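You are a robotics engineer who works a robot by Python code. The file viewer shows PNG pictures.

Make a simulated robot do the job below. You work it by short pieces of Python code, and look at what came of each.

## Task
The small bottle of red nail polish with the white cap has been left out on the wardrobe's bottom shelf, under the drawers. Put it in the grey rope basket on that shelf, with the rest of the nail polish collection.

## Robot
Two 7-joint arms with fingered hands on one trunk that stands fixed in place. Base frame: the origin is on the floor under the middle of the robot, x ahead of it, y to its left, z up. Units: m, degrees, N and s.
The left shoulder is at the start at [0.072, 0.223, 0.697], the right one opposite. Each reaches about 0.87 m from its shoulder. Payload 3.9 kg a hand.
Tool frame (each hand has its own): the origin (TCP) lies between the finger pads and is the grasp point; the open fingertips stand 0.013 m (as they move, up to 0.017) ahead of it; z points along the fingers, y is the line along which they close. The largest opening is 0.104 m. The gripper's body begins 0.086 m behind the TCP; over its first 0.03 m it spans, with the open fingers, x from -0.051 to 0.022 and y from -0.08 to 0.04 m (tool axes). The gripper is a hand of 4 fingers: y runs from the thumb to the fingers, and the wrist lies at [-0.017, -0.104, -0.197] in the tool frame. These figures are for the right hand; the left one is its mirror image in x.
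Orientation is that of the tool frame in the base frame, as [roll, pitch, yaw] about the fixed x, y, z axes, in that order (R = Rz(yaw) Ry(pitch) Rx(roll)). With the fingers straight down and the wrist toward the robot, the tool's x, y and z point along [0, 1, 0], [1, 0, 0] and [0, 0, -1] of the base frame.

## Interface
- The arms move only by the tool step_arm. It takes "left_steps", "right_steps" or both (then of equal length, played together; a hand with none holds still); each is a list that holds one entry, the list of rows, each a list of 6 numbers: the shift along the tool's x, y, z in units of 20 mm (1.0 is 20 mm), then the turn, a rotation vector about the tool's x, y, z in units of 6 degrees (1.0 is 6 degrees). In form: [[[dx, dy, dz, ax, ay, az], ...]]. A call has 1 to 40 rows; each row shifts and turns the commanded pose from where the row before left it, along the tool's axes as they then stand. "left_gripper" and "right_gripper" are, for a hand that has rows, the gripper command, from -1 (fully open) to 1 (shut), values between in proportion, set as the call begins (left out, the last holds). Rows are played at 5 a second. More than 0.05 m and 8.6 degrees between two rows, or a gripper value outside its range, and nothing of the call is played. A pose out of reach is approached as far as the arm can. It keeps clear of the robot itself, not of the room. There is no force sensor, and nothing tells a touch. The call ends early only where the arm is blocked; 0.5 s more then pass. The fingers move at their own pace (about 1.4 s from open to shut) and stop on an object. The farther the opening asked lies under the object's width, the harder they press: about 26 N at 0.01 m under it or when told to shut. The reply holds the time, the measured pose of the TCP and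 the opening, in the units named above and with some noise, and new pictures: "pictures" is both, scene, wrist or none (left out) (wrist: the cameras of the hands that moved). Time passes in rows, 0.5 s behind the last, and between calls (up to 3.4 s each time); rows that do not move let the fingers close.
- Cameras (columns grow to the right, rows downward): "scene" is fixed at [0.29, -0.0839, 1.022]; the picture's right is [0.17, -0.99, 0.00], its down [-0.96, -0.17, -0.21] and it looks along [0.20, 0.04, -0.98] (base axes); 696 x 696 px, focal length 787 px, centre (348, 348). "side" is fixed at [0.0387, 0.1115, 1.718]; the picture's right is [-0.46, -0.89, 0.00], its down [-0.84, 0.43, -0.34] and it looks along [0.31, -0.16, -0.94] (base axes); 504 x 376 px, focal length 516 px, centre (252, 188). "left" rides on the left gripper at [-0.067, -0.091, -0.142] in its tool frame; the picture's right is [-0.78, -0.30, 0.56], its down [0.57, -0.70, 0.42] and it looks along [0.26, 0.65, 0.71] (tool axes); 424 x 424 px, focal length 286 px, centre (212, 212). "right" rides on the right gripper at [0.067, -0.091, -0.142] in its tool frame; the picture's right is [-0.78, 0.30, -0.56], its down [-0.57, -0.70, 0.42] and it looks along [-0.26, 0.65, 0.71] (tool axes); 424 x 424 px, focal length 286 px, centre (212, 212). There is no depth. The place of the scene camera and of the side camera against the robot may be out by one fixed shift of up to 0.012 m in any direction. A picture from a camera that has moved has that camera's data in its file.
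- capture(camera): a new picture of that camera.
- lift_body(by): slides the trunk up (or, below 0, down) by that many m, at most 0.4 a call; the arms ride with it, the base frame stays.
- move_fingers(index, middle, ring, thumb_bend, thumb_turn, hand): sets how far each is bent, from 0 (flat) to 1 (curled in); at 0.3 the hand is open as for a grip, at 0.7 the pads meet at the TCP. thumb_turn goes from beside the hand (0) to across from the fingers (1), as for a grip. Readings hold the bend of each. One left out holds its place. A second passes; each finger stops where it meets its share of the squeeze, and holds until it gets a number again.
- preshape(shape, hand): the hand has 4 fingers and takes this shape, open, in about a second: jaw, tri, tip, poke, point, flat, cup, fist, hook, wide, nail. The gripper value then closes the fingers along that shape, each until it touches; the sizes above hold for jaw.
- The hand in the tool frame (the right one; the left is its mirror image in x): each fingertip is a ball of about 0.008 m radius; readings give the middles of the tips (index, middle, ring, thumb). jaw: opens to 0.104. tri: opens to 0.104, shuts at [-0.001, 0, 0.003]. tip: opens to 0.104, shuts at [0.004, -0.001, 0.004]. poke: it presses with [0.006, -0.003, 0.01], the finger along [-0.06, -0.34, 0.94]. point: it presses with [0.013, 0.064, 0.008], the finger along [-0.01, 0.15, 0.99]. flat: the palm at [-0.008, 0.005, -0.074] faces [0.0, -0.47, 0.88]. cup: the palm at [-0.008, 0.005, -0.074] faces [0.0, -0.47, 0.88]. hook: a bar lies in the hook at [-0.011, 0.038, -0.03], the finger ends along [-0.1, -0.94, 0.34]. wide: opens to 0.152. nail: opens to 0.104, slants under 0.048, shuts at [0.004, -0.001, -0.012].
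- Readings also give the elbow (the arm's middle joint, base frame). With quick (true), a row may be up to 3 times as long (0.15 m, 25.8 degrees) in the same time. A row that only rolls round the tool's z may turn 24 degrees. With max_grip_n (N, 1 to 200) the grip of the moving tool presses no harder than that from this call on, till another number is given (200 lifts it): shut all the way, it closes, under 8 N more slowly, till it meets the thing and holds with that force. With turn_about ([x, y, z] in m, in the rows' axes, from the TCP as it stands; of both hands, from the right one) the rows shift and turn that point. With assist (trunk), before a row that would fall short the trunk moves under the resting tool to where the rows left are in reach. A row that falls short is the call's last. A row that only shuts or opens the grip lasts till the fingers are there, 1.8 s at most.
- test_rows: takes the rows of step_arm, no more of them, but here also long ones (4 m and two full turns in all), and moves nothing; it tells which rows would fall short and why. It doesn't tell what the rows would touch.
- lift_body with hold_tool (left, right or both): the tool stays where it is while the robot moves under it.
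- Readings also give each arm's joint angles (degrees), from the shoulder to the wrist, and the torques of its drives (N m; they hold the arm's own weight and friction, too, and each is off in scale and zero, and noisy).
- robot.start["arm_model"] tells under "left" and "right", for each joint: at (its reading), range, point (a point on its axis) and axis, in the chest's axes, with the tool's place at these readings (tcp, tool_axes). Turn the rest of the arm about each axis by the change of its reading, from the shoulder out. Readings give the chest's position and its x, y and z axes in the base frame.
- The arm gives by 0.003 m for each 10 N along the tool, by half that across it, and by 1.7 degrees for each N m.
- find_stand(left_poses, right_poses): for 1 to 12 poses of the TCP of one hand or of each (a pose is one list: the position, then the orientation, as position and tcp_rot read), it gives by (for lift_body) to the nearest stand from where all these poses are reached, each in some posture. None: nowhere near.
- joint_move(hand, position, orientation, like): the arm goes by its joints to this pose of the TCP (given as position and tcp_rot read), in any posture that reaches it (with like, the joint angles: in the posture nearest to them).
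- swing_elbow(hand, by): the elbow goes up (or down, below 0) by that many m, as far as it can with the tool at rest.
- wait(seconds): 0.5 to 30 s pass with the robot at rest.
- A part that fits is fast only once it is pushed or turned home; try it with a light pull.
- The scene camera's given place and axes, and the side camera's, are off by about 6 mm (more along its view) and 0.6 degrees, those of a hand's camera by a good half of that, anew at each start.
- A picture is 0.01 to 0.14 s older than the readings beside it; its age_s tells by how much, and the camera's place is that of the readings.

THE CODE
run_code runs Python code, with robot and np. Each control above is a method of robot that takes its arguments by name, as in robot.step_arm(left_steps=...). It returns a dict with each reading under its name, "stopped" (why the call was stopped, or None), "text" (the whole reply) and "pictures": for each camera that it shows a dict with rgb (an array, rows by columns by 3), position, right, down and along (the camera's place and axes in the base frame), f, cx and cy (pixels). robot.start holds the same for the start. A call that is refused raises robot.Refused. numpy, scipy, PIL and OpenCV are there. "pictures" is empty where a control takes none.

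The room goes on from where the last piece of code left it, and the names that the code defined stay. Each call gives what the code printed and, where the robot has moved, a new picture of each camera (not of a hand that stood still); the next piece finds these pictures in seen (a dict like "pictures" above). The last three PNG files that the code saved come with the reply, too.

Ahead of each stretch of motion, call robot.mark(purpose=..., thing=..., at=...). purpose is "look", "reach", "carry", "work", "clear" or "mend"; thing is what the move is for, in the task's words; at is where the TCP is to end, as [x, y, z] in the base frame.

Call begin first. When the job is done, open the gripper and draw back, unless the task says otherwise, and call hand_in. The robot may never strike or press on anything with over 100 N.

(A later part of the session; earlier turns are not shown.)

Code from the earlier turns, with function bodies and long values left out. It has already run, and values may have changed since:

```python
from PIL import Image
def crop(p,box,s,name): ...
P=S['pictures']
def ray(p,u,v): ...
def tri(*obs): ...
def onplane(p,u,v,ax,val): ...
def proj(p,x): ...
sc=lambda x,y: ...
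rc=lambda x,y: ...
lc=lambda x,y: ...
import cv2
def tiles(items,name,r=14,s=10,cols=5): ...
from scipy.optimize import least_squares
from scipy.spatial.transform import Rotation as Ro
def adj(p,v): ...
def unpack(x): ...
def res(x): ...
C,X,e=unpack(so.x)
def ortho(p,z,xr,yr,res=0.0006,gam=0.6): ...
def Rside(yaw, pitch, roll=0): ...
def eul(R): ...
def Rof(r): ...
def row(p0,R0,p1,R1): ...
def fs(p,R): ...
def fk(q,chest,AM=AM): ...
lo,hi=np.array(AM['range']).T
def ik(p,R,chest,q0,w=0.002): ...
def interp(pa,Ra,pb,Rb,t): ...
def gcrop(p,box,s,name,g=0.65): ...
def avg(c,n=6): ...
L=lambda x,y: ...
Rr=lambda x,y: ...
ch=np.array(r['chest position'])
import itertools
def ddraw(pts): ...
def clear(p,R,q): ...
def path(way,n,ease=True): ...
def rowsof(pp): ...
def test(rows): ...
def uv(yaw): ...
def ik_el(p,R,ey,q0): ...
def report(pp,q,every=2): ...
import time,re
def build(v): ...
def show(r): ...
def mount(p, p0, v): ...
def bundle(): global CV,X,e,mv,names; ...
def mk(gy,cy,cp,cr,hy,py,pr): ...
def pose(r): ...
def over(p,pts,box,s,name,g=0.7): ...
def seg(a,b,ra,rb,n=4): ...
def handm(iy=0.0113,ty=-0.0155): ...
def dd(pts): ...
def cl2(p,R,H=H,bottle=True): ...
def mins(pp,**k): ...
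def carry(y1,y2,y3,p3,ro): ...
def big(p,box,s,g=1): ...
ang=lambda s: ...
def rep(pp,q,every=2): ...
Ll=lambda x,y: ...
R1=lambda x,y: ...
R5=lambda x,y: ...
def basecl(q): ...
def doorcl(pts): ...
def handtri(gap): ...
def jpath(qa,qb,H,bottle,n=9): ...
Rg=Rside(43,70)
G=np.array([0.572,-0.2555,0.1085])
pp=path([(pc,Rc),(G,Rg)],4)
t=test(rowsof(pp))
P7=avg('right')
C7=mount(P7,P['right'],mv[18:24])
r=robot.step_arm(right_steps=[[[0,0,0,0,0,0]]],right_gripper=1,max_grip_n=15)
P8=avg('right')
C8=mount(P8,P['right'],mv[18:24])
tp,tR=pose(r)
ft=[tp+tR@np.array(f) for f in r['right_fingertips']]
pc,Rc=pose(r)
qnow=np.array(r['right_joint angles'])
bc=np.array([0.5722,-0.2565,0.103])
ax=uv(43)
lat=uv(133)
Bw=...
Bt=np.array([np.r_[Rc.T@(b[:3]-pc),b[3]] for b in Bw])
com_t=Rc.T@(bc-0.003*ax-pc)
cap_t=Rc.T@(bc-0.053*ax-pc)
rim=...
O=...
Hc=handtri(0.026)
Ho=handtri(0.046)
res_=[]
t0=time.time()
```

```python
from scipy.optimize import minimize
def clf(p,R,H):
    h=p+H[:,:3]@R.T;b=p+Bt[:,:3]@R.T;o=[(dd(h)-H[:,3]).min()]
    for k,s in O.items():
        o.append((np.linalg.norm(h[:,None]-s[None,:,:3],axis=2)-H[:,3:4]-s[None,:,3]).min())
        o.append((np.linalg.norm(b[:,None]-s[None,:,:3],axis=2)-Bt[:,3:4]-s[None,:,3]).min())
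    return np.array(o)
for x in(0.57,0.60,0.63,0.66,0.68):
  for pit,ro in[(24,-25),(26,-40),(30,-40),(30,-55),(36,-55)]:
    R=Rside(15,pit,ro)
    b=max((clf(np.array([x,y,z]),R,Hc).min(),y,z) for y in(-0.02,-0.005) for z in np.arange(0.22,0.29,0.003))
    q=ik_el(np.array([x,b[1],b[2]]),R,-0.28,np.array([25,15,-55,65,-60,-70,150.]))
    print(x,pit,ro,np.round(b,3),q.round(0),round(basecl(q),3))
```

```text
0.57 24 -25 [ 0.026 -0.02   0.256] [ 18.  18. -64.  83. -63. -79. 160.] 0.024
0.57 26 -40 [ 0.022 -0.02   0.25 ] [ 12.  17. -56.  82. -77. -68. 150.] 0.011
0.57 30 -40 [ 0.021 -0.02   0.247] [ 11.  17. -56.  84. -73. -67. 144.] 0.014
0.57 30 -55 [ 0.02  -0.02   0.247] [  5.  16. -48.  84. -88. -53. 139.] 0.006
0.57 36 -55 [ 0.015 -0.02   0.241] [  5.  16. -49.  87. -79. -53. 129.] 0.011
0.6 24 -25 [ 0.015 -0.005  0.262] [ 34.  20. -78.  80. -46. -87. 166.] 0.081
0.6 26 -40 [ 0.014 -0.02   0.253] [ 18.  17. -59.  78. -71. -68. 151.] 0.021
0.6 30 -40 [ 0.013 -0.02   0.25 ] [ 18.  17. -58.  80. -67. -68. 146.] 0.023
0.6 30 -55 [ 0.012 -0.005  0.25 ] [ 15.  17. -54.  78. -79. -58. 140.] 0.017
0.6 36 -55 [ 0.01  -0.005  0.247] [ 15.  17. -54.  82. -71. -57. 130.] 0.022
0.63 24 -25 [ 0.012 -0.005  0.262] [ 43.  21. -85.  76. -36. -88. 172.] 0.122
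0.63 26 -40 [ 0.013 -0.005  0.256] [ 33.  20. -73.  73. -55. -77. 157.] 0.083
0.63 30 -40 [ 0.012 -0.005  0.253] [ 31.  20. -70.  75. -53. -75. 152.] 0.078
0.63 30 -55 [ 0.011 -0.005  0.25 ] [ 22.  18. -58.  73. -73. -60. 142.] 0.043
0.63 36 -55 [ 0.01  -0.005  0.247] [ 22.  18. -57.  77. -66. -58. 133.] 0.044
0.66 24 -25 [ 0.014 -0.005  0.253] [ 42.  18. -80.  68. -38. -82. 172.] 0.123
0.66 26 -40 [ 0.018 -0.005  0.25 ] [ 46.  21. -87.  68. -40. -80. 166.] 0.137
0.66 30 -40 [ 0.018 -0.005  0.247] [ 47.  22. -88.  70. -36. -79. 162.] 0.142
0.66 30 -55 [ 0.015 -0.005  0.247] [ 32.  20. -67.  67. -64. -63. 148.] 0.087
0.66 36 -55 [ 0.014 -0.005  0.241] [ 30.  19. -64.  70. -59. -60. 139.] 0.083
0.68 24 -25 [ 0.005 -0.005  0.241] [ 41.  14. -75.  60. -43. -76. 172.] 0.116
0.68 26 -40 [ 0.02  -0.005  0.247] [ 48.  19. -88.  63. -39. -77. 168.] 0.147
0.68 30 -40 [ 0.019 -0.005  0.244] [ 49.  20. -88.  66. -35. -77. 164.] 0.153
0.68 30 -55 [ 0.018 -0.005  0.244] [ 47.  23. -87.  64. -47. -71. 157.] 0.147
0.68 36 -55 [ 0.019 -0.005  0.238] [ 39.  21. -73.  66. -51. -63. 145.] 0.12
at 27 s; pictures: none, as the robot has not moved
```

```python
def ik_ez(p,R,ez,q0):
    def f(q):
        a,b,pts=fk(q,ch)
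        return np.r_[(a-p)*100,Ro.from_matrix(b.T@R).as_rotvec()*20,(pts[3][2]-ez)*20]
    return least_squares(f,np.clip(q0,lo+.1,hi-.1),bounds=(lo,hi)).x
Rh=Rside(15,28,-38)
for lift,hov in[([0.553,-0.252,0.16],[0.56,-0.02,0.258]),([0.54,-0.25,0.165],[0.55,-0.02,0.262])]:
    lp=path([(pc,Rc),(pc+[-0.003,0,0.018],Rc),(lift,Rc)],5);ql=rep(lp,qnow,5)
    qh=ik_ez(np.array(hov),Rh,0.375,np.array([25,25,-70,85,-55,-80,155.]));print(hov,qh.round(0))
    jpath(ql,qh,Hc,True,11)
    dn=path([(hov,Rh),([0.61,-0.008,0.253],Rside(15,28,-40)),([0.665,-0.01,0.244],Rside(15,33,-46)),([0.70,-0.03,0.216],Rside(15,42,-50))],12)
    print(mins(dn,H=Hc));q=qh
    for p,R in dn[::2]:
        q,er=ik(p,R,ch,q);print('   ',p.round(3),q.round(0),round(basecl(q),3))
```

```text
0 [ 0.573 -0.255  0.107] [  2.  23. -27.  90. -14. -57.  93.] 0.0 el [ 0.109 -0.325  0.327]
5 [ 0.553 -0.252  0.16 ] [ -1.  25. -25. 103. -12. -65.  89.] 0.0 el [ 0.091 -0.336  0.33 ]
[0.56, -0.02, 0.258] [ 32.  28. -82.  89. -50. -88. 156.]
  [ 0.553 -0.252  0.16 ] el [ 0.09 -0.34  0.33] base 0.09 door 0.033 ymin -0.332 zmin 0.144 {'drawer': 27, 'h_rim': 125, 'b_rim': 119, 'h_tan': 145, 'b_tan': 144, 'h_pile': 180, 'b_pile': 173}
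  [ 0.562 -0.222  0.165] el [ 0.11 -0.33  0.33] base 0.081 door 0.061 ymin -0.3 zmin 0.149 {'drawer': 22, 'h_rim': 95, 'b_rim': 88, 'h_tan': 119, 'b_tan': 113, 'h_pile': 151, 'b_pile': 145}
  [ 0.569 -0.194  0.172] el [ 0.12 -0.33  0.33] base 0.072 door 0.088 ymin -0.27 zmin 0.157 {'drawer': 20, 'h_rim': 69, 'b_rim': 61, 'h_tan': 94, 'b_tan': 85, 'h_pile': 123, 'b_pile': 117}
  [ 0.574 -0.167  0.18 ] el [ 0.14 -0.33  0.34] base 0.065 door 0.114 ymin -0.242 zmin 0.165 {'drawer': 22, 'h_rim': 45, 'b_rim': 37, 'h_tan': 68, 'b_tan': 60, 'h_pile': 99, 'b_pile': 91}
  [ 0.578 -0.142  0.189] el [ 0.15 -0.33  0.34] base 0.062 door 0.138 ymin -0.216 zmin 0.174 {'drawer': 27, 'h_rim': 21, 'b_rim': 18, 'h_tan': 43, 'b_tan': 39, 'h_pile': 79, 'b_pile': 69}
  [ 0.58  -0.118  0.199] el [ 0.17 -0.33  0.34] base 0.061 door 0.161 ymin -0.191 zmin 0.183 {'drawer': 36, 'h_rim': 4, 'b_rim': 3, 'h_tan': 20, 'b_tan': 20, 'h_pile': 65, 'b_pile': 52}
  [ 0.58  -0.096  0.21 ] el [ 0.18 -0.33  0.35] base 0.061 door 0.183 ymin -0.169 zmin 0.193 {'drawer': 37, 'h_rim': 5, 'b_rim': -6, 'h_tan': 6, 'b_tan': 9, 'h_pile': 56, 'b_pile': 45}
  [ 0.578 -0.075  0.222] el [ 0.2  -0.32  0.35] base 0.062 door 0.205 ymin -0.148 zmin 0.203 {'drawer': 30, 'h_rim': 11, 'b_rim': 1, 'h_tan': 10, 'b_tan': 11, 'h_pile': 58, 'b_pile': 47}
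  [ 0.575 -0.055  0.234] el [ 0.21 -0.32  0.36] base 0.064 door 0.226 ymin -0.13 zmin 0.214 {'drawer': 24, 'h_rim': 20, 'b_rim': 12, 'h_tan': 24, 'b_tan': 28, 'h_pile': 66, 'b_pile': 59}
  [ 0.568 -0.037  0.246] el [ 0.22 -0.32  0.37] base 0.068 door 0.245 ymin -0.114 zmin 0.226 {'drawer': 20, 'h_rim': 28, 'b_rim': 24, 'h_tan': 40, 'b_tan': 45, 'h_pile': 75, 'b_pile': 69}
  [ 0.56  -0.02   0.258] el [ 0.24 -0.32  0.37] base 0.07 door 0.262 ymin -0.1 zmin 0.234 {'drawer': 18, 'h_rim': 39, 'b_rim': 35, 'h_tan': 60, 'b_tan': 62, 'h_pile': 78, 'b_pile': 74}
{'drawer': 13, 'h_rim': 17, 'b_rim': 9, 'h_tan': 7, 'b_tan': 12, 'h_pile': 8, 'b_pile': 6}
    [ 0.56  -0.02   0.258] [ 32.  28. -82.  89. -50. -88. 156.] 0.07
    [ 0.578 -0.015  0.256] [ 34.  27. -81.  86. -49. -86. 157.] 0.078
    [ 0.605 -0.009  0.253] [ 36.  24. -81.  80. -48. -83. 158.] 0.09
    [ 0.637 -0.006  0.251] [ 39.  23. -81.  74. -46. -78. 156.] 0.11
    [ 0.667 -0.011  0.243] [ 42.  23. -80.  70. -43. -72. 153.] 0.13
    [ 0.688 -0.021  0.228] [ 44.  23. -80.  67. -39. -67. 150.] 0.143
    [ 0.7   -0.03   0.216] [ 45.  24. -80.  65. -36. -63. 147.] 0.15
0 [ 0.573 -0.255  0.107] [  2.  23. -27.  90. -14. -57.  93.] 0.0 el [ 0.109 -0.325  0.327]
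5 [ 0.54  -0.25   0.165] [ -3.  26. -26. 106. -13. -67.  89.] 0.0 el [ 0.079 -0.338  0.33 ]
[0.55, -0.02, 0.262] [ 32.  29. -82.  91. -51. -89. 155.]
  [ 0.54  -0.25   0.165] el [ 0.08 -0.34  0.33] base 0.09 door 0.039 ymin -0.33 zmin 0.149 {'drawer': 37, 'h_rim': 131, 'b_rim': 124, 'h_tan': 153, 'b_tan': 147, 'h_pile': 186, 'b_pile': 180}
  [ 0.549 -0.22   0.17 ] el [ 0.1  -0.34  0.33] base 0.079 door 0.067 ymin -0.298 zmin 0.154 {'drawer': 32, 'h_rim': 102, 'b_rim': 93, 'h_tan': 125, 'b_tan': 117, 'h_pile': 156, 'b_pile': 150}
  [ 0.557 -0.191  0.176] el [ 0.11 -0.34  0.33] base 0.072 door 0.095 ymin -0.268 zmin 0.161 {'drawer': 30, 'h_rim': 74, 'b_rim': 67, 'h_tan': 98, 'b_tan': 89, 'h_pile': 129, 'b_pile': 121}
  [ 0.562 -0.164  0.184] el [ 0.13 -0.33  0.33] base 0.065 door 0.121 ymin -0.24 zmin 0.17 {'drawer': 32, 'h_rim': 48, 'b_rim': 45, 'h_tan': 70, 'b_tan': 66, 'h_pile': 106, 'b_pile': 96}
  [ 0.566 -0.139  0.193] el [ 0.15 -0.33  0.34] base 0.061 door 0.144 ymin -0.213 zmin 0.178 {'drawer': 38, 'h_rim': 26, 'b_rim': 25, 'h_tan': 46, 'b_tan': 44, 'h_pile': 85, 'b_pile': 75}
  [ 0.568 -0.115  0.203] el [ 0.16 -0.33  0.34] base 0.059 door 0.167 ymin -0.189 zmin 0.187 {'drawer': 40, 'h_rim': 15, 'b_rim': 11, 'h_tan': 26, 'b_tan': 28, 'h_pile': 71, 'b_pile': 61}
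  [ 0.569 -0.093  0.214] el [ 0.18 -0.33  0.35] base 0.059 door 0.189 ymin -0.166 zmin 0.197 {'drawer': 34, 'h_rim': 14, 'b_rim': 4, 'h_tan': 17, 'b_tan': 18, 'h_pile': 64, 'b_pile': 54}
  [ 0.567 -0.073  0.226] el [ 0.19 -0.33  0.35] base 0.06 door 0.211 ymin -0.146 zmin 0.208 {'drawer': 29, 'h_rim': 21, 'b_rim': 11, 'h_tan': 22, 'b_tan': 22, 'h_pile': 67, 'b_pile': 57}
  [ 0.564 -0.054  0.238] el [ 0.21 -0.33  0.36] base 0.063 door 0.231 ymin -0.128 zmin 0.219 {'drawer': 22, 'h_rim': 29, 'b_rim': 20, 'h_tan': 35, 'b_tan': 38, 'h_pile': 76, 'b_pile': 67}
  [ 0.558 -0.036  0.25 ] el [ 0.22 -0.32  0.37] base 0.065 door 0.25 ymin -0.113 zmin 0.23 {'drawer': 21, 'h_rim': 38, 'b_rim': 32, 'h_tan': 50, 'b_tan': 56, 'h_pile': 85, 'b_pile': 78}
  [ 0.55  -0.02   0.262] el [ 0.23 -0.32  0.37] base 0.068 door 0.266 ymin -0.1 zmin 0.238 {'drawer': 18, 'h_rim': 48, 'b_rim': 44, 'h_tan': 69, 'b_tan': 71, 'h_pile': 87, 'b_pile': 81}
{'drawer': 13, 'h_rim': 18, 'b_rim': 9, 'h_tan': 7, 'b_tan': 12, 'h_pile': 8, 'b_pile': 6}
    [ 0.55  -0.02   0.262] [ 32.  29. -82.  91. -51. -89. 155.] 0.068
    [ 0.569 -0.015  0.259] [ 33.  27. -82.  87. -50. -87. 156.] 0.076
    [ 0.597 -0.01   0.254] [ 36.  25. -81.  81. -48. -84. 158.] 0.087
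    [ 0.632 -0.006  0.251] [ 39.  23. -81.  75. -46. -79. 157.] 0.107
    [ 0.665 -0.01   0.244] [ 42.  23. -81.  70. -43. -73. 154.] 0.129
    [ 0.687 -0.02   0.229] [ 44.  23. -81.  67. -38. -67. 150.] 0.143
    [ 0.7   -0.03   0.216] [ 45.  24. -81.  65. -35. -63. 147.] 0.151
at 27 s; pictures: none, as the robot has not moved
```

```python
def jmin(qa,qb,H,n=21):
    return np.min([clf(*fk(qa+(qb-qa)*t,ch)[:2],H) for t in np.linspace(0,1,n)],0)
c_=[]
for lift in([0.535,-0.25,0.175],[0.53,-0.25,0.185],[0.52,-0.25,0.18]):
    lp=path([(pc,Rc),(pc+[-0.004,0,0.02],Rc),(lift,Rc)],6);ql=qnow
    for p,R in lp:ql,_=ik(p,R,ch,ql)
    for hov in([0.54,-0.02,0.265],[0.53,-0.02,0.27],[0.54,-0.04,0.268]):
        qh=ik_ez(np.array(hov),Rh,0.38,np.array([25,25,-70,85,-55,-80,155.]))
        m=jmin(ql,qh,Hc);b=min(basecl(ql+(qh-ql)*t) for t in np.linspace(0,1,11))
        print(lift,hov,(m*1000).round(0),round(b,3),qh.round(0),fk(ql,ch)[2][3].round(3));c_.append((m.min(),lift,hov))
_,lift,hov=max(c_);print(lift,hov)
lp=path([(pc,Rc),(pc+[-0.004,0,0.02],Rc),(lift,Rc)],6);t=test(rowsof(lp));print(t,mins(lp,H=Hc));assert t.startswith('every')
robot.mark(purpose='carry',thing='red nail polish to the grey rope basket',at=[0.70,-0.03,0.216])
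r=robot.step_arm(right_steps=[rowsof(lp)],pictures='both');show(r)
```

```text
[0.535, -0.25, 0.175] [0.54, -0.02, 0.265] [19. 21. 12. 25. 26. 71. 62.] 0.062 [ 33.  30. -85.  94. -49. -92. 156.] [ 0.075 -0.34   0.33 ]
[0.535, -0.25, 0.175] [0.53, -0.02, 0.27] [17. 26. 18. 29. 30. 77. 67.] 0.063 [ 33.  30. -85.  96. -50. -94. 155.] [ 0.075 -0.34   0.33 ]
[0.535, -0.25, 0.175] [0.54, -0.04, 0.268] [16. 29. 20. 29. 26. 82. 70.] 0.065 [ 30.  33. -82.  96. -51. -90. 155.] [ 0.075 -0.34   0.33 ]
[0.53, -0.25, 0.185] [0.54, -0.02, 0.265] [19. 25. 16. 28. 28. 75. 66.] 0.063 [ 33.  30. -85.  94. -49. -92. 156.] [ 0.072 -0.342  0.331]
[0.53, -0.25, 0.185] [0.53, -0.02, 0.27] [17. 30. 22. 33. 33. 81. 71.] 0.064 [ 33.  30. -85.  96. -50. -94. 155.] [ 0.072 -0.342  0.331]
[0.53, -0.25, 0.185] [0.54, -0.04, 0.268] [16. 33. 24. 33. 28. 85. 74.] 0.065 [ 30.  33. -82.  96. -51. -90. 155.] [ 0.072 -0.342  0.331]
[0.52, -0.25, 0.18] [0.54, -0.02, 0.265] [19. 26. 18. 32. 33. 76. 67.] 0.061 [ 33.  30. -85.  94. -49. -92. 156.] [ 0.062 -0.342  0.332]
[0.52, -0.25, 0.18] [0.53, -0.02, 0.27] [17. 31. 24. 37. 38. 82. 73.] 0.062 [ 33.  30. -85.  96. -50. -94. 155.] [ 0.062 -0.342  0.332]
[0.52, -0.25, 0.18] [0.54, -0.04, 0.268] [16. 34. 25. 35. 32. 86. 75.] 0.063 [ 30.  33. -82.  96. -51. -90. 155.] [ 0.062 -0.342  0.332]
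[0.52, -0.25, 0.18] [0.54, -0.02, 0.265]
every row is in reach {'drawer': 30, 'h_rim': 105, 'b_rim': 115, 'h_tan': 107, 'b_tan': 147, 'h_pile': 160, 'b_pile': 166}
None {'time': 28.8, 'right_position': [0.5199, -0.2524, 0.1837], 'right_tcp_rot': [179.6, -19.9, 43.0], 'right_finger_gap': 0.0262, 'right_shape': 'tri', 'right_bend': [0.61, 0.61, 1.0, 0.6, 1.0], 'right_fingertips': [[0.0089, 0.0193, 0.0042], [-0.0111, 0.0192, 0.0036], [-0.0305, -0.0041, -0.0639], [-0.0002, -0.0226, 0.0025]], 'right_joint angles': [-7.0, 26.9, -24.7, 112.4, -12.9, -68.9, 88.4], 'right_joint torques': [7.15, 3.19, 4.28, 7.92, -1.37, 0.42, -0.04], 'right_elbow': [0.0585, -0.344, 0.3316], "right joints allow a turn about the tool's z of": [80.0, -360.0], 'chest position': [0.0002, 0.001, 0.5964]}
at 29 s; pictures: scene, right, side
```

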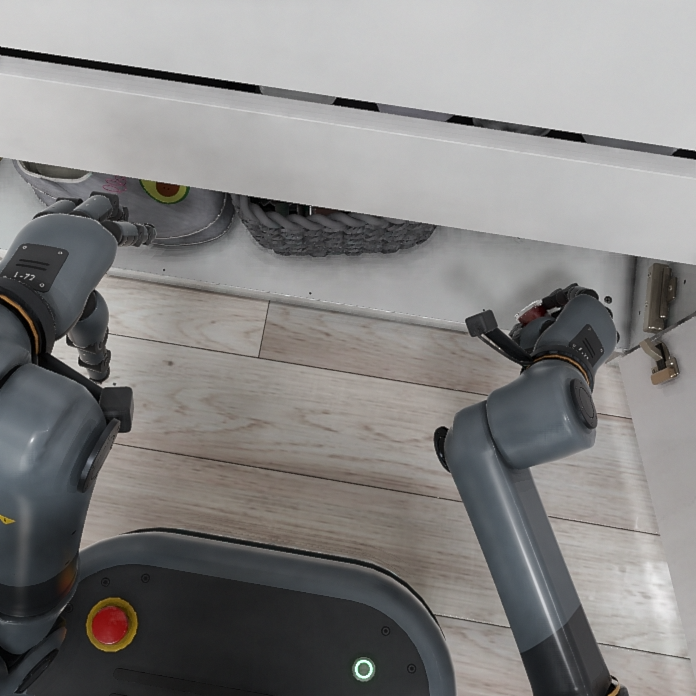

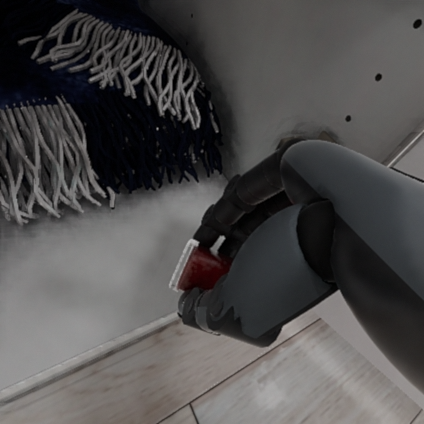

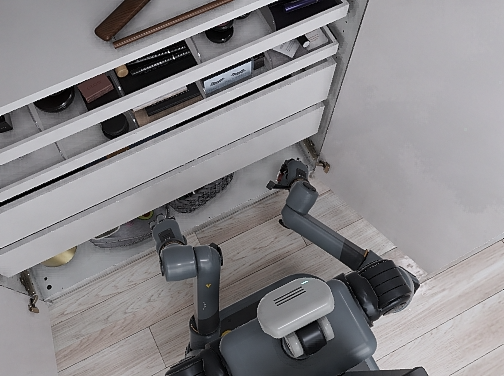

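```python
qnow=np.array(r['right_joint angles']);hov=[0.537,-0.025,0.266]
qh=ik_ez(np.array(hov),Rh,0.38,np.array([25,25,-70,85,-55,-80,155.]))
m=jmin(qnow,qh,Hc);print(qh.round(0),(m*1000).round(0));assert m.min()>0.015
r=robot.joint_move(hand='right',position=hov,orientation=eul(Rh),like=qh.tolist());show(r)
P9=avg('right');C9=mount(P9,P['right'],mv[18:24]);PL=avg('left');CL=mount(PL,P['left'],mv[12:18])
tp,tR=pose(r)
over(C9,[X['tan'],[0.6896,-0.0328,0.1851],[0.6642,0.0218,0.19],tp+tR@com_t,tp+tR@cap_t],(0,170,330,424),4,'a.png',0.55)
over(CL,[X['tan'],tp+tR@com_t,tp+tR@cap_t],(224,50,424,250),5,'b.png',0.6)
```

```text
[ 32.  31. -84.  95. -50. -92. 156.] [18. 31. 22. 35. 35. 80. 71.]
None {'time': 30.9, 'right_position': [0.5378, -0.0252, 0.2657], 'right_tcp_rot': [130.9, -44.3, 73.9], 'right_finger_gap': 0.0262, 'right_shape': 'tri', 'right_bend': [0.61, 0.61, 1.0, 0.6, 1.0], 'right_fingertips': [[0.0089, 0.0193, 0.0042], [-0.0113, 0.0194, 0.0036], [-0.0305, -0.0041, -0.0639], [-0.0002, -0.0226, 0.0025]], 'right_joint angles': [28.9, 30.1, -80.9, 94.5, -52.8, -89.7, 154.0], 'right_joint torques': [9.95, 0.43, 5.64, 6.13, -1.22, -0.39, 0.0], 'right_elbow': [0.2251, -0.3329, 0.3672], 'chest position': [0.0002, 0.001, 0.5964]}
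at 31 s; pictures: scene, right, side, a.png, b.png
```

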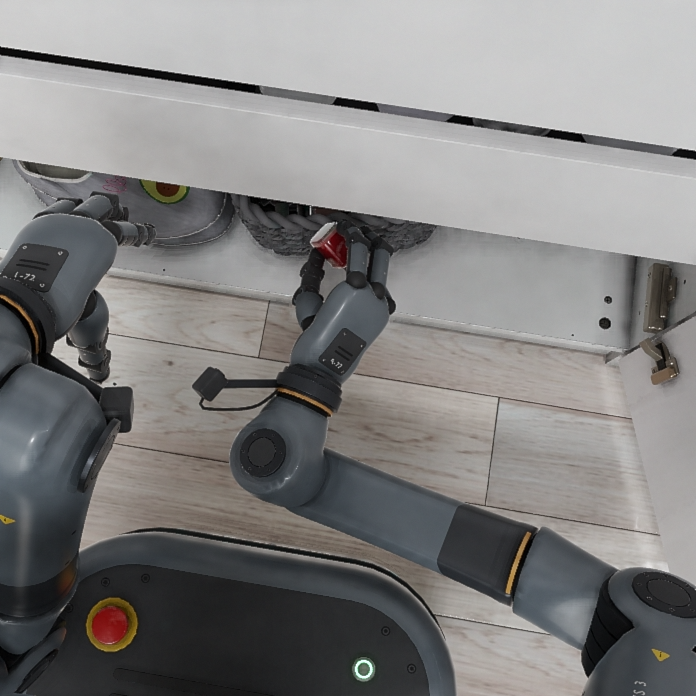

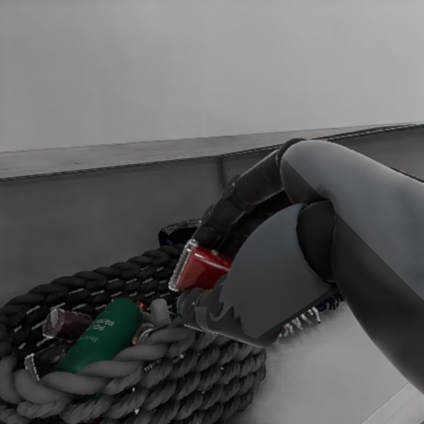

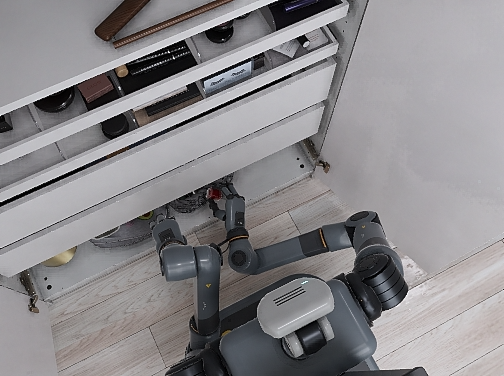

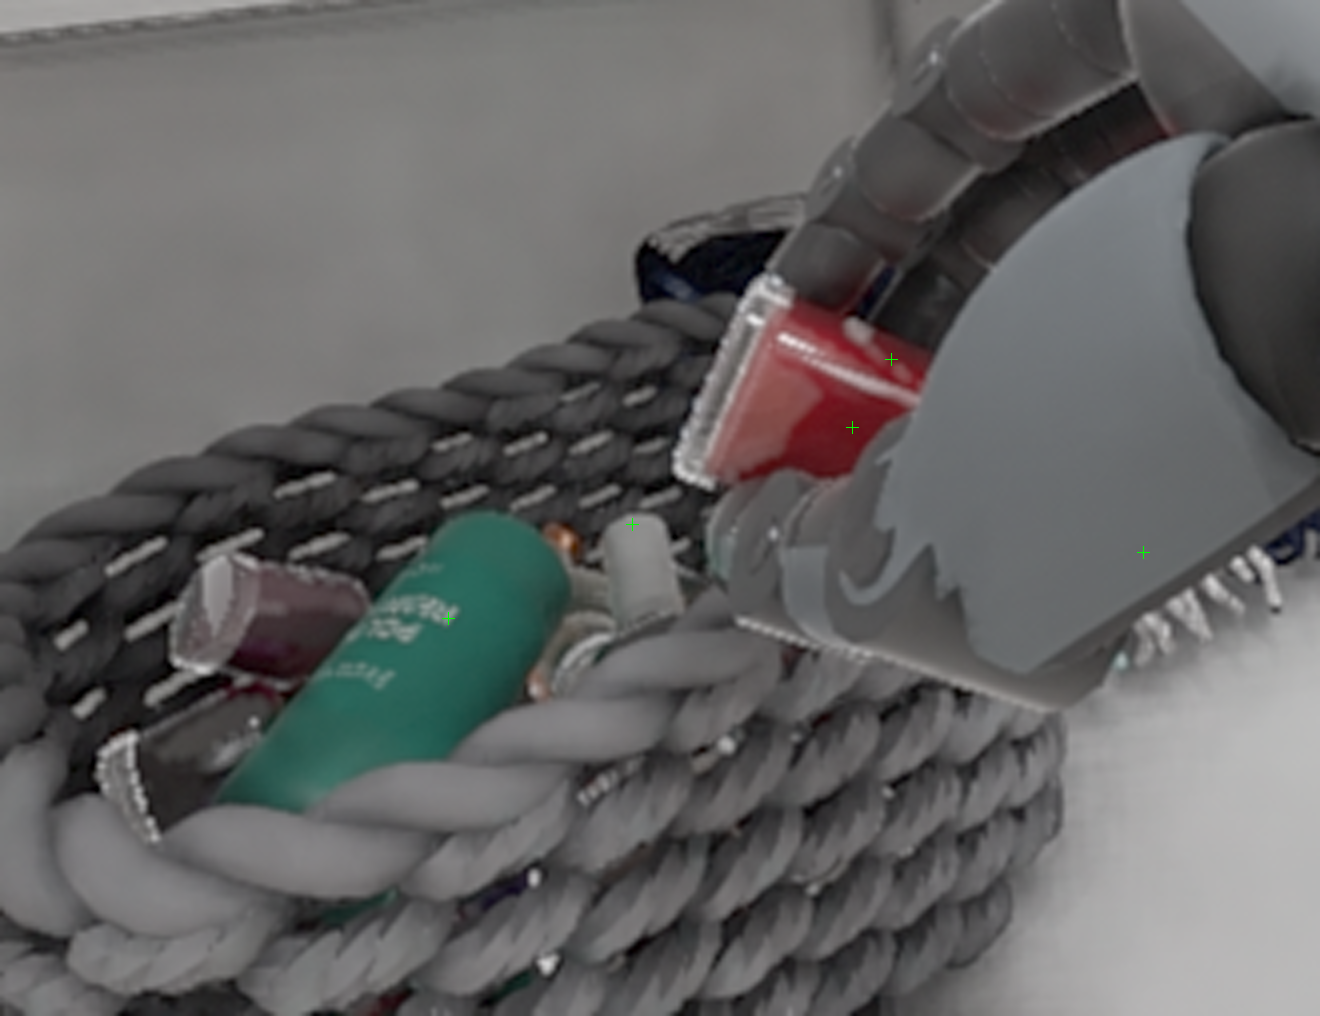

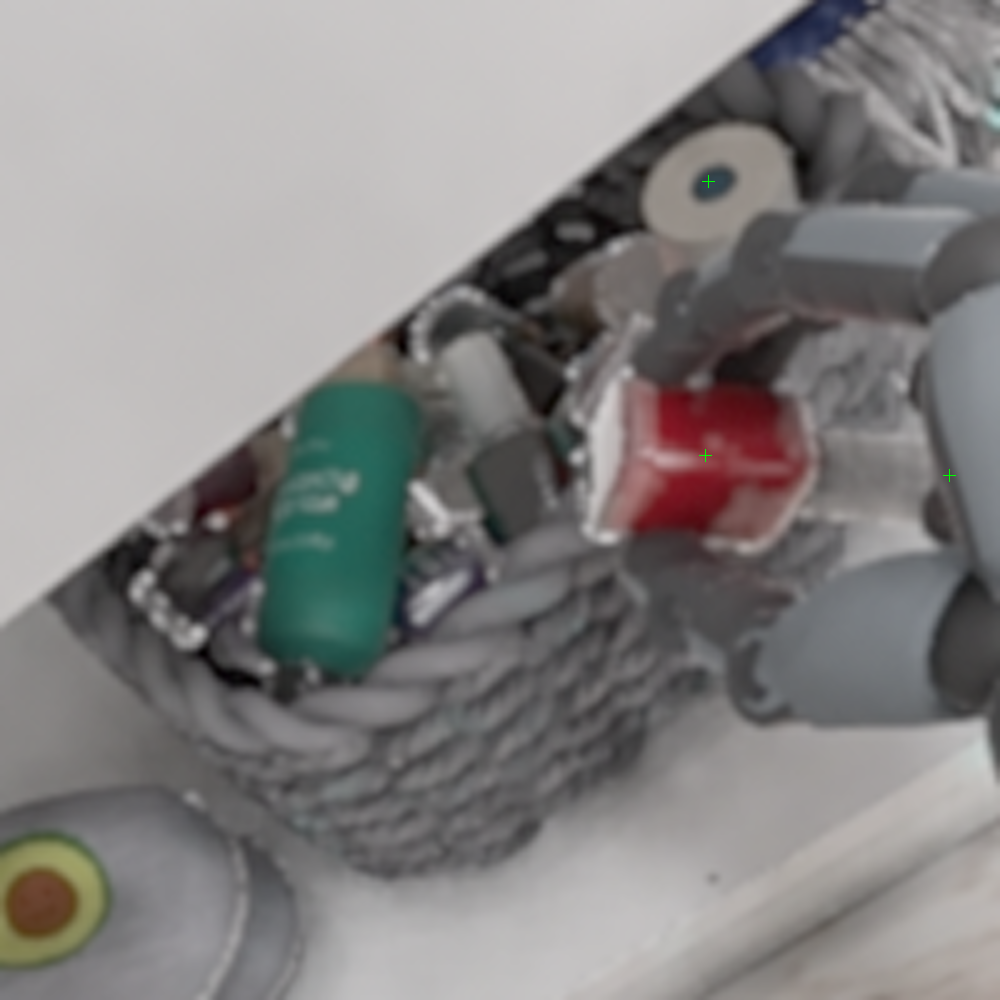

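```python
g=np.array(P9['rgb']).mean(2)
for u in(10,80,150,220):
    col=g[120:200,u-3:u+4].mean(1);d=np.diff(col);i=np.argsort(d)[:4]
    print(u,[(120+int(k)+1,round(d[k],1)) for k in sorted(i)],[onplane(C9,u,120+k+1,0,0.545)[2] for k in sorted(i)])
print(C9['position'])
def circ(p,S_,box,s,g=0.7):
    im=(255*(np.array(p['rgb'])/255.)**g).astype(np.uint8)[box[1]:box[3],box[0]:box[2]]
    im=cv2.resize(im,None,fx=s,fy=s,interpolation=cv2.INTER_CUBIC)
    for h in S_:
        w=tp+tR@h[:3];z=(w-p['position'])@p['along']
        if z<0.03:continue
        u=(proj(p,w)-box[:2])*s;cv2.circle(im,(int(u[0]),int(u[1])),int(h[3]/z*p['f']*s),(0,255,0),1)
    return im
Cs=dict(CV['scene'],rgb=avg('scene',3)['rgb'])
Image.fromarray(circ(Cs,Hc,(170,190,430,520),3)).save('a.png')
Image.fromarray(circ(CL,np.vstack([Hc,Bt]),(304,50,424,250),5)).save('b.png')
gcrop(C9,(0,100,424,220),3,'c.png',0.8)
```

```text
10 [(151, np.float64(-14.6)), (177, np.float64(-43.8)), (178, np.float64(-14.9)), (179, np.float64(-10.2))] [np.float64(0.3471), np.float64(0.3357), np.float64(0.3353), np.float64(0.3349)]
80 [(146, np.float64(-14.2)), (169, np.float64(-22.9)), (170, np.float64(-33.1)), (171, np.float64(-12.1))] [np.float64(0.3472), np.float64(0.3361), np.float64(0.3356), np.float64(0.3351)]
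150 [(141, np.float64(-18.5)), (155, np.float64(-9.0)), (162, np.float64(-47.5)), (163, np.float64(-14.0))] [np.float64(0.3474), np.float64(0.3398), np.float64(0.336), np.float64(0.3354)]
220 [(136, np.float64(-26.5)), (137, np.float64(-12.2)), (154, np.float64(-34.1)), (155, np.float64(-32.8))] [np.float64(0.3475), np.float64(0.3469), np.float64(0.3364), np.float64(0.3358)]
[0.38645224 0.04856398 0.3310528 ]
at 31 s; pictures: a.png, b.png, c.png
```

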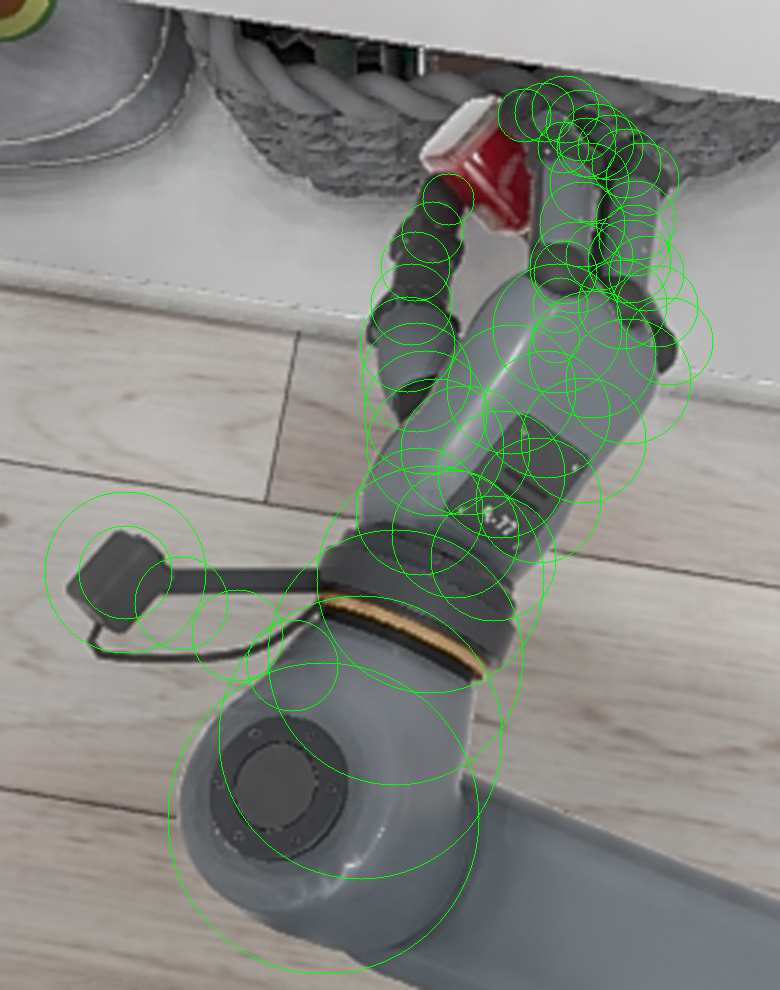

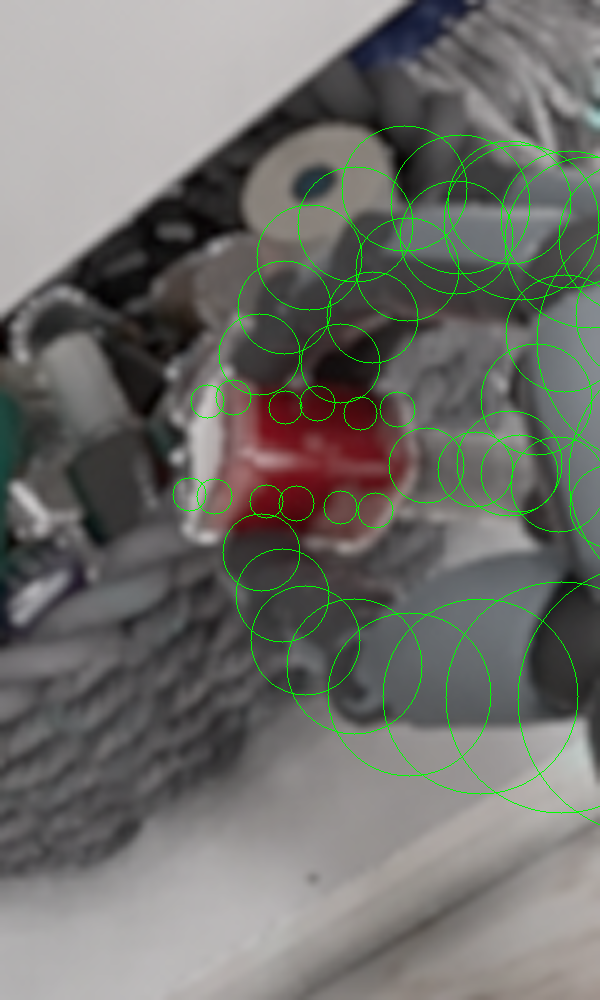

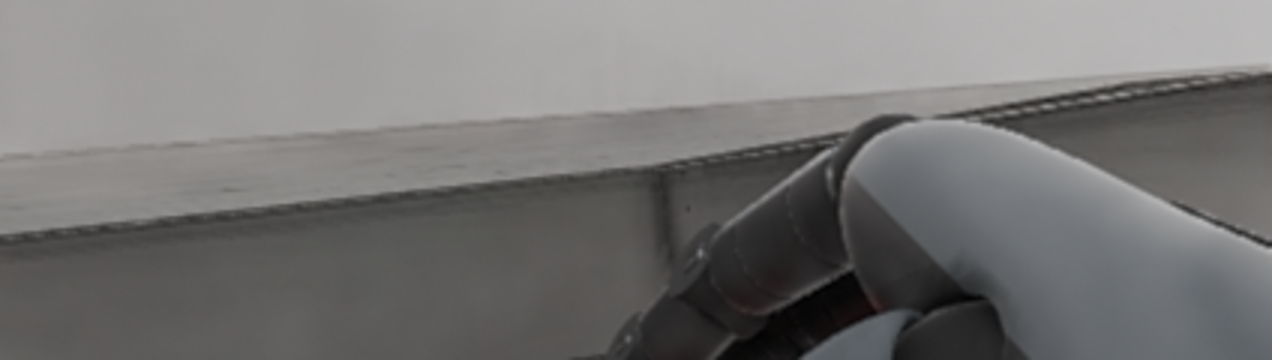

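```python
pc,Rc=pose(r);qnow=np.array(r['right_joint angles'])
Rf=Rside(15,43,-50);F=np.array([0.702,-0.032,0.216])
dn=path([(pc,Rc),([0.61,-0.008,0.256],Rside(15,28,-40)),([0.668,-0.010,0.247],Rside(15,33,-46)),(F,Rf)],14)
print(mins(dn,H=Hc),cl2(F,Rf,Ho));rep(dn,qnow,7)
t=test(rowsof(dn));print(t);assert t.startswith('every') and min(mins(dn,H=Hc).values())>=4
robot.mark(purpose='carry',thing='red nail polish into the grey rope basket',at=F.tolist())
r=robot.step_arm(right_steps=[rowsof(dn)]);show(r)
P10=avg('right');C10=mount(P10,P['right'],mv[18:24]);PL=avg('left');CL=mount(PL,P['left'],mv[12:18])
tp,tR=pose(r)
over(C10,[[0.6896,-0.0328,0.1851],[0.6642,0.0218,0.19],tp+tR@com_t],(0,150,330,424),4,'a.png',0.5)
over(CL,[X['tan'],tp+tR@com_t,tp+tR@cap_t],(224,50,424,250),5,'b.png',0.6)
```

```text
{'drawer': 11, 'h_rim': 21, 'b_rim': 13, 'h_tan': 7, 'b_tan': 13, 'h_pile': 8, 'b_pile': 8} {'drawer': 26, 'h_rim': 20, 'b_rim': 31, 'h_tan': 7, 'b_tan': 16, 'h_pile': 6, 'b_pile': 8}
0 [ 0.538 -0.025  0.266] [ 29.  30. -81.  94. -53. -90. 154.] 0.0 el [ 0.223 -0.33   0.371]
7 [ 0.628 -0.006  0.255] [ 37.  23. -79.  76. -48. -79. 156.] 0.0 el [ 0.263 -0.29   0.384]
14 [ 0.702 -0.032  0.216] [ 44.  24. -78.  65. -35. -62. 145.] 0.0 el [ 0.291 -0.285  0.408]
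every row is in reach
None {'time': 34.2, 'right_position': [0.7026, -0.0325, 0.2164], 'right_tcp_rot': [140.4, -27.8, 75.4], 'right_finger_gap': 0.026, 'right_shape': 'tri', 'right_bend': [0.61, 0.61, 1.0, 0.6, 1.0], 'right_fingertips': [[0.0089, 0.0193, 0.0042], [-0.0113, 0.0194, 0.0036], [-0.0305, -0.0041, -0.0639], [-0.0002, -0.0226, 0.0025]], 'right_joint angles': [43.8, 23.7, -78.0, 65.2, -36.2, -61.6, 144.8], 'right_joint torques': [14.95, 1.16, 6.33, 3.39, -1.06, -0.45, 0.06], 'right_elbow': [0.2889, -0.2869, 0.4041], "right joints allow a turn about the tool's z of": [100.0, -100.0], 'chest position': [0.0002, 0.001, 0.5973]}
at 34 s; pictures: scene, right, side, a.png, b.png
```

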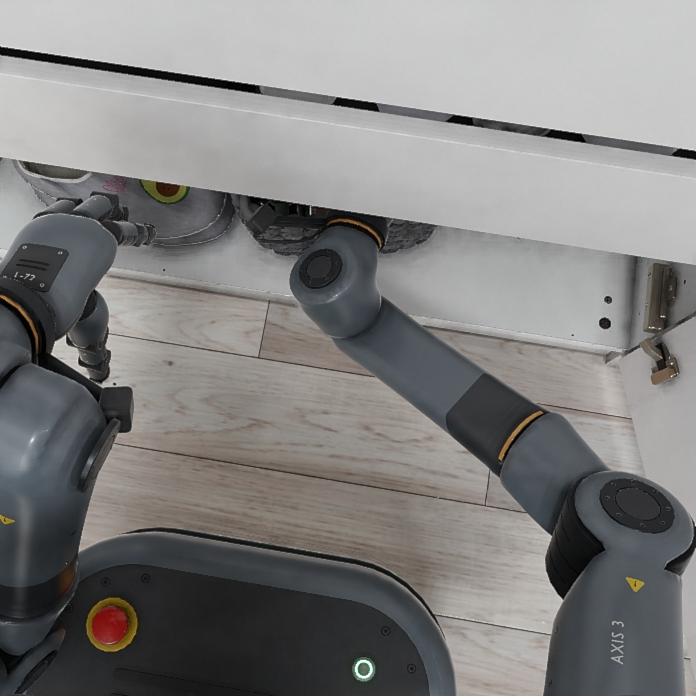

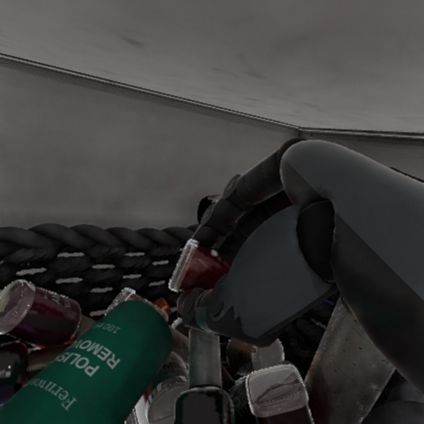

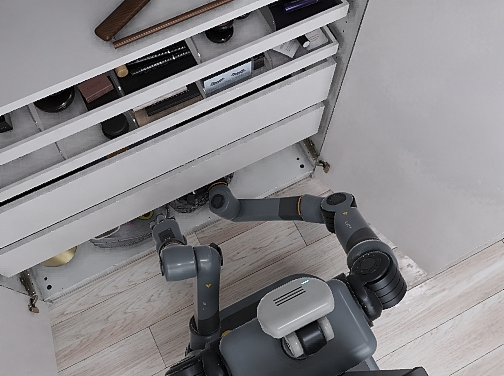

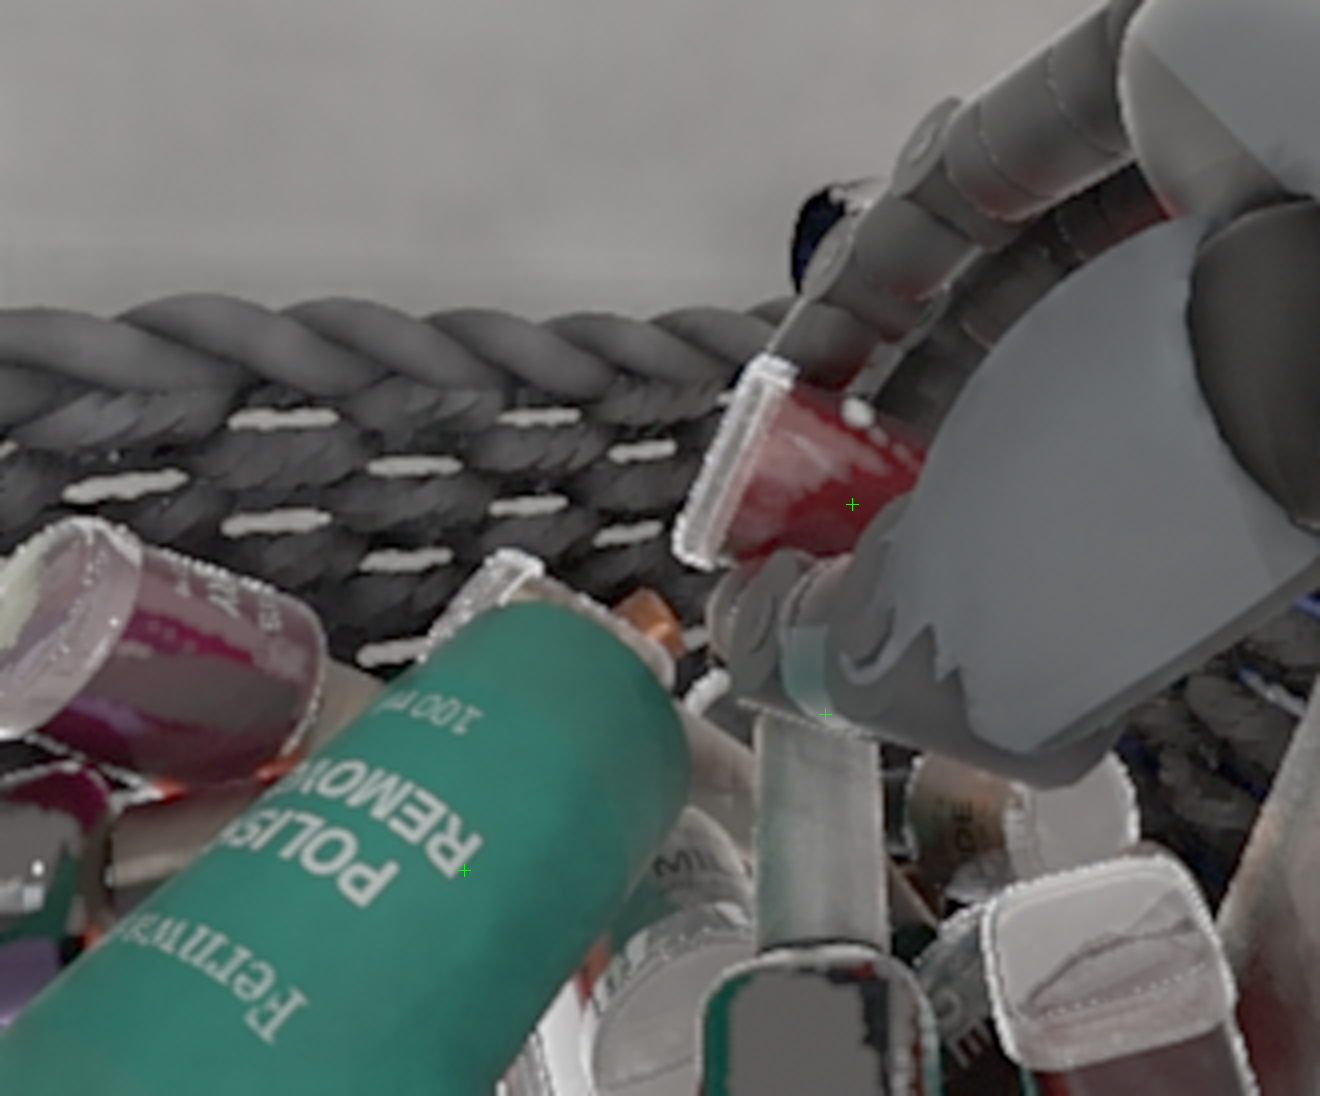

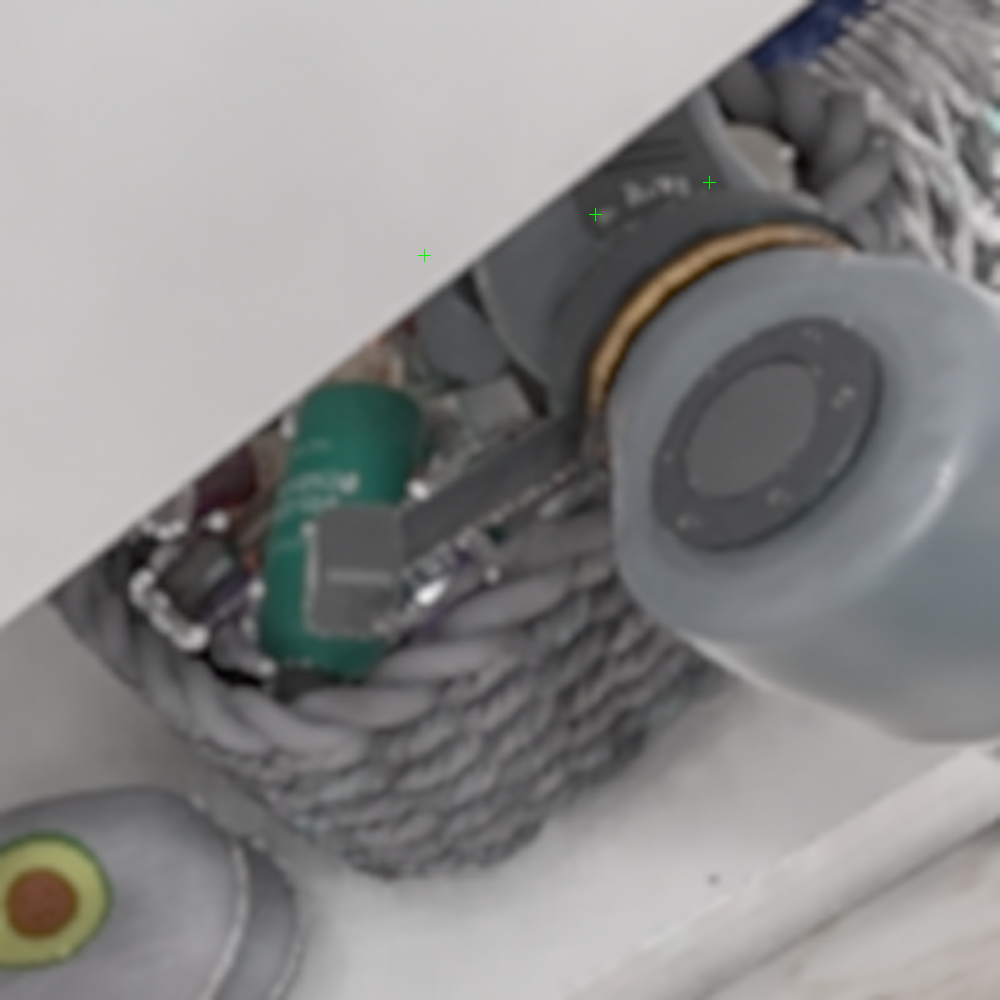

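```python
pc,Rc=pose(r);qnow=np.array(r['right_joint angles'])
res_=[]
for yaw,pit,ro in itertools.product((8,15),(43,48,53),(-50,-58)):
    R=Rside(yaw,pit,ro)
    for x,y in itertools.product((0.705,0.715,0.725),(-0.04,-0.05,-0.06)):
        for z in np.arange(0.18,0.22,0.003):
            c=cl2(np.array([x,y,z]),R,Ho)
            if c['drawer']<10:break
            if min(c['h_rim'],c['h_tan'],c['h_pile'])>=4 and min(c['b_rim'],c['b_tan'],c['b_pile'])>=2:
                res_.append((round(float((np.array([x,y,z])+R@com_t)[2]),3),yaw,pit,ro,x,y,round(float(z),3),c));break
for a in sorted(res_,key=lambda a:a[0])[:12]:print(a)
R10=lambda x,y:(C10,x/4,150+y/4)
print('brown',tri(R5(866,430),R10(945,790)),'grey2',tri(R5(925,400),R10(1075,790)),'dark',tri(R5(725,468),R10(710,680)),'orange',tri(R5(605,503),R10(650,595)))
```

```text
(0.209, 8, 43, -50, 0.725, -0.04, 0.213, {'drawer': 23, 'h_rim': 19, 'b_rim': 25, 'h_tan': 10, 'b_tan': 31, 'h_pile': 4, 'b_pile': 18})
(0.212, 8, 43, -50, 0.715, -0.04, 0.216, {'drawer': 25, 'h_rim': 23, 'b_rim': 26, 'h_tan': 12, 'b_tan': 23, 'h_pile': 4, 'b_pile': 17})
(0.212, 15, 43, -50, 0.725, -0.04, 0.216, {'drawer': 21, 'h_rim': 22, 'b_rim': 23, 'h_tan': 10, 'b_tan': 37, 'h_pile': 4, 'b_pile': 19})
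(0.212, 15, 43, -50, 0.725, -0.06, 0.216, {'drawer': 21, 'h_rim': 17, 'b_rim': 3, 'h_tan': 6, 'b_tan': 39, 'h_pile': 4, 'b_pile': 31})
(0.213, 8, 48, -58, 0.705, -0.06, 0.216, {'drawer': 15, 'h_rim': 21, 'b_rim': 6, 'h_tan': 4, 'b_tan': 19, 'h_pile': 4, 'b_pile': 21})
(0.213, 8, 48, -58, 0.715, -0.06, 0.216, {'drawer': 12, 'h_rim': 23, 'b_rim': 5, 'h_tan': 10, 'b_tan': 28, 'h_pile': 4, 'b_pile': 29})
(0.215, 8, 43, -50, 0.705, -0.04, 0.219, {'drawer': 23, 'h_rim': 25, 'b_rim': 26, 'h_tan': 7, 'b_tan': 14, 'h_pile': 5, 'b_pile': 15})
(0.215, 8, 43, -50, 0.715, -0.05, 0.219, {'drawer': 22, 'h_rim': 25, 'b_rim': 16, 'h_tan': 8, 'b_tan': 23, 'h_pile': 4, 'b_pile': 26})
(0.215, 8, 43, -50, 0.715, -0.06, 0.219, {'drawer': 22, 'h_rim': 20, 'b_rim': 7, 'h_tan': 6, 'b_tan': 24, 'h_pile': 5, 'b_pile': 31})
(0.215, 8, 43, -50, 0.725, -0.05, 0.219, {'drawer': 17, 'h_rim': 25, 'b_rim': 17, 'h_tan': 14, 'b_tan': 33, 'h_pile': 5, 'b_pile': 28})
(0.215, 8, 43, -50, 0.725, -0.06, 0.219, {'drawer': 17, 'h_rim': 20, 'b_rim': 7, 'h_tan': 12, 'b_tan': 34, 'h_pile': 6, 'b_pile': 34})
(0.215, 15, 43, -50, 0.705, -0.04, 0.219, {'drawer': 23, 'h_rim': 23, 'b_rim': 24, 'h_tan': 6, 'b_tan': 18, 'h_pile': 4, 'b_pile': 16})
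brown (array([ 0.7236, -0.0826,  0.1388]), [0.0025, 0.0025]) grey2 (array([ 0.6973, -0.0917,  0.156 ]), [0.0005, 0.0005]) dark (array([ 0.8223, -0.0669,  0.0938]), [0.0019, 0.0019]) orange (array([ 0.7696, -0.0282,  0.1527]), [0.0019, 0.0019])
at 34 s; pictures: none, as the robot has not moved
```

```python
robot.mark(purpose='clear',thing='red nail polish in the grey rope basket',at=pc.tolist())
r=robot.step_arm(right_steps=[[[0,0,0,0,0,0]]],right_gripper=0.12);show(r)
P11=avg('right');C11=mount(P11,P['right'],mv[18:24])
gcrop(C11,(0,150,424,424),3.2,'a.png',0.5)
```

```text
None {'time': 35.6, 'right_position': [0.7022, -0.0323, 0.2161], 'right_tcp_rot': [140.4, -27.9, 75.5], 'right_finger_gap': 0.0452, 'right_shape': 'tri', 'right_bend': [0.53, 0.53, 0.96, 0.53, 1.0], 'right_fingertips': [[0.0103, 0.0301, 0.004], [-0.0111, 0.0307, 0.0035], [-0.0293, -0.0067, -0.0553], [-0.0001, -0.0316, 0.0031]], 'right_joint angles': [43.7, 23.6, -78.0, 65.2, -36.3, -61.6, 144.8], 'right_joint torques': [15.02, 1.95, 6.39, 3.56, -0.92, -0.53, 0.0], 'right_elbow': [0.2899, -0.2842, 0.4049], "right joints allow a turn about the tool's z of": [100.0, -100.0], 'chest position': [0.0002, 0.001, 0.5973]}
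at 36 s; pictures: scene, right, side, a.png
```

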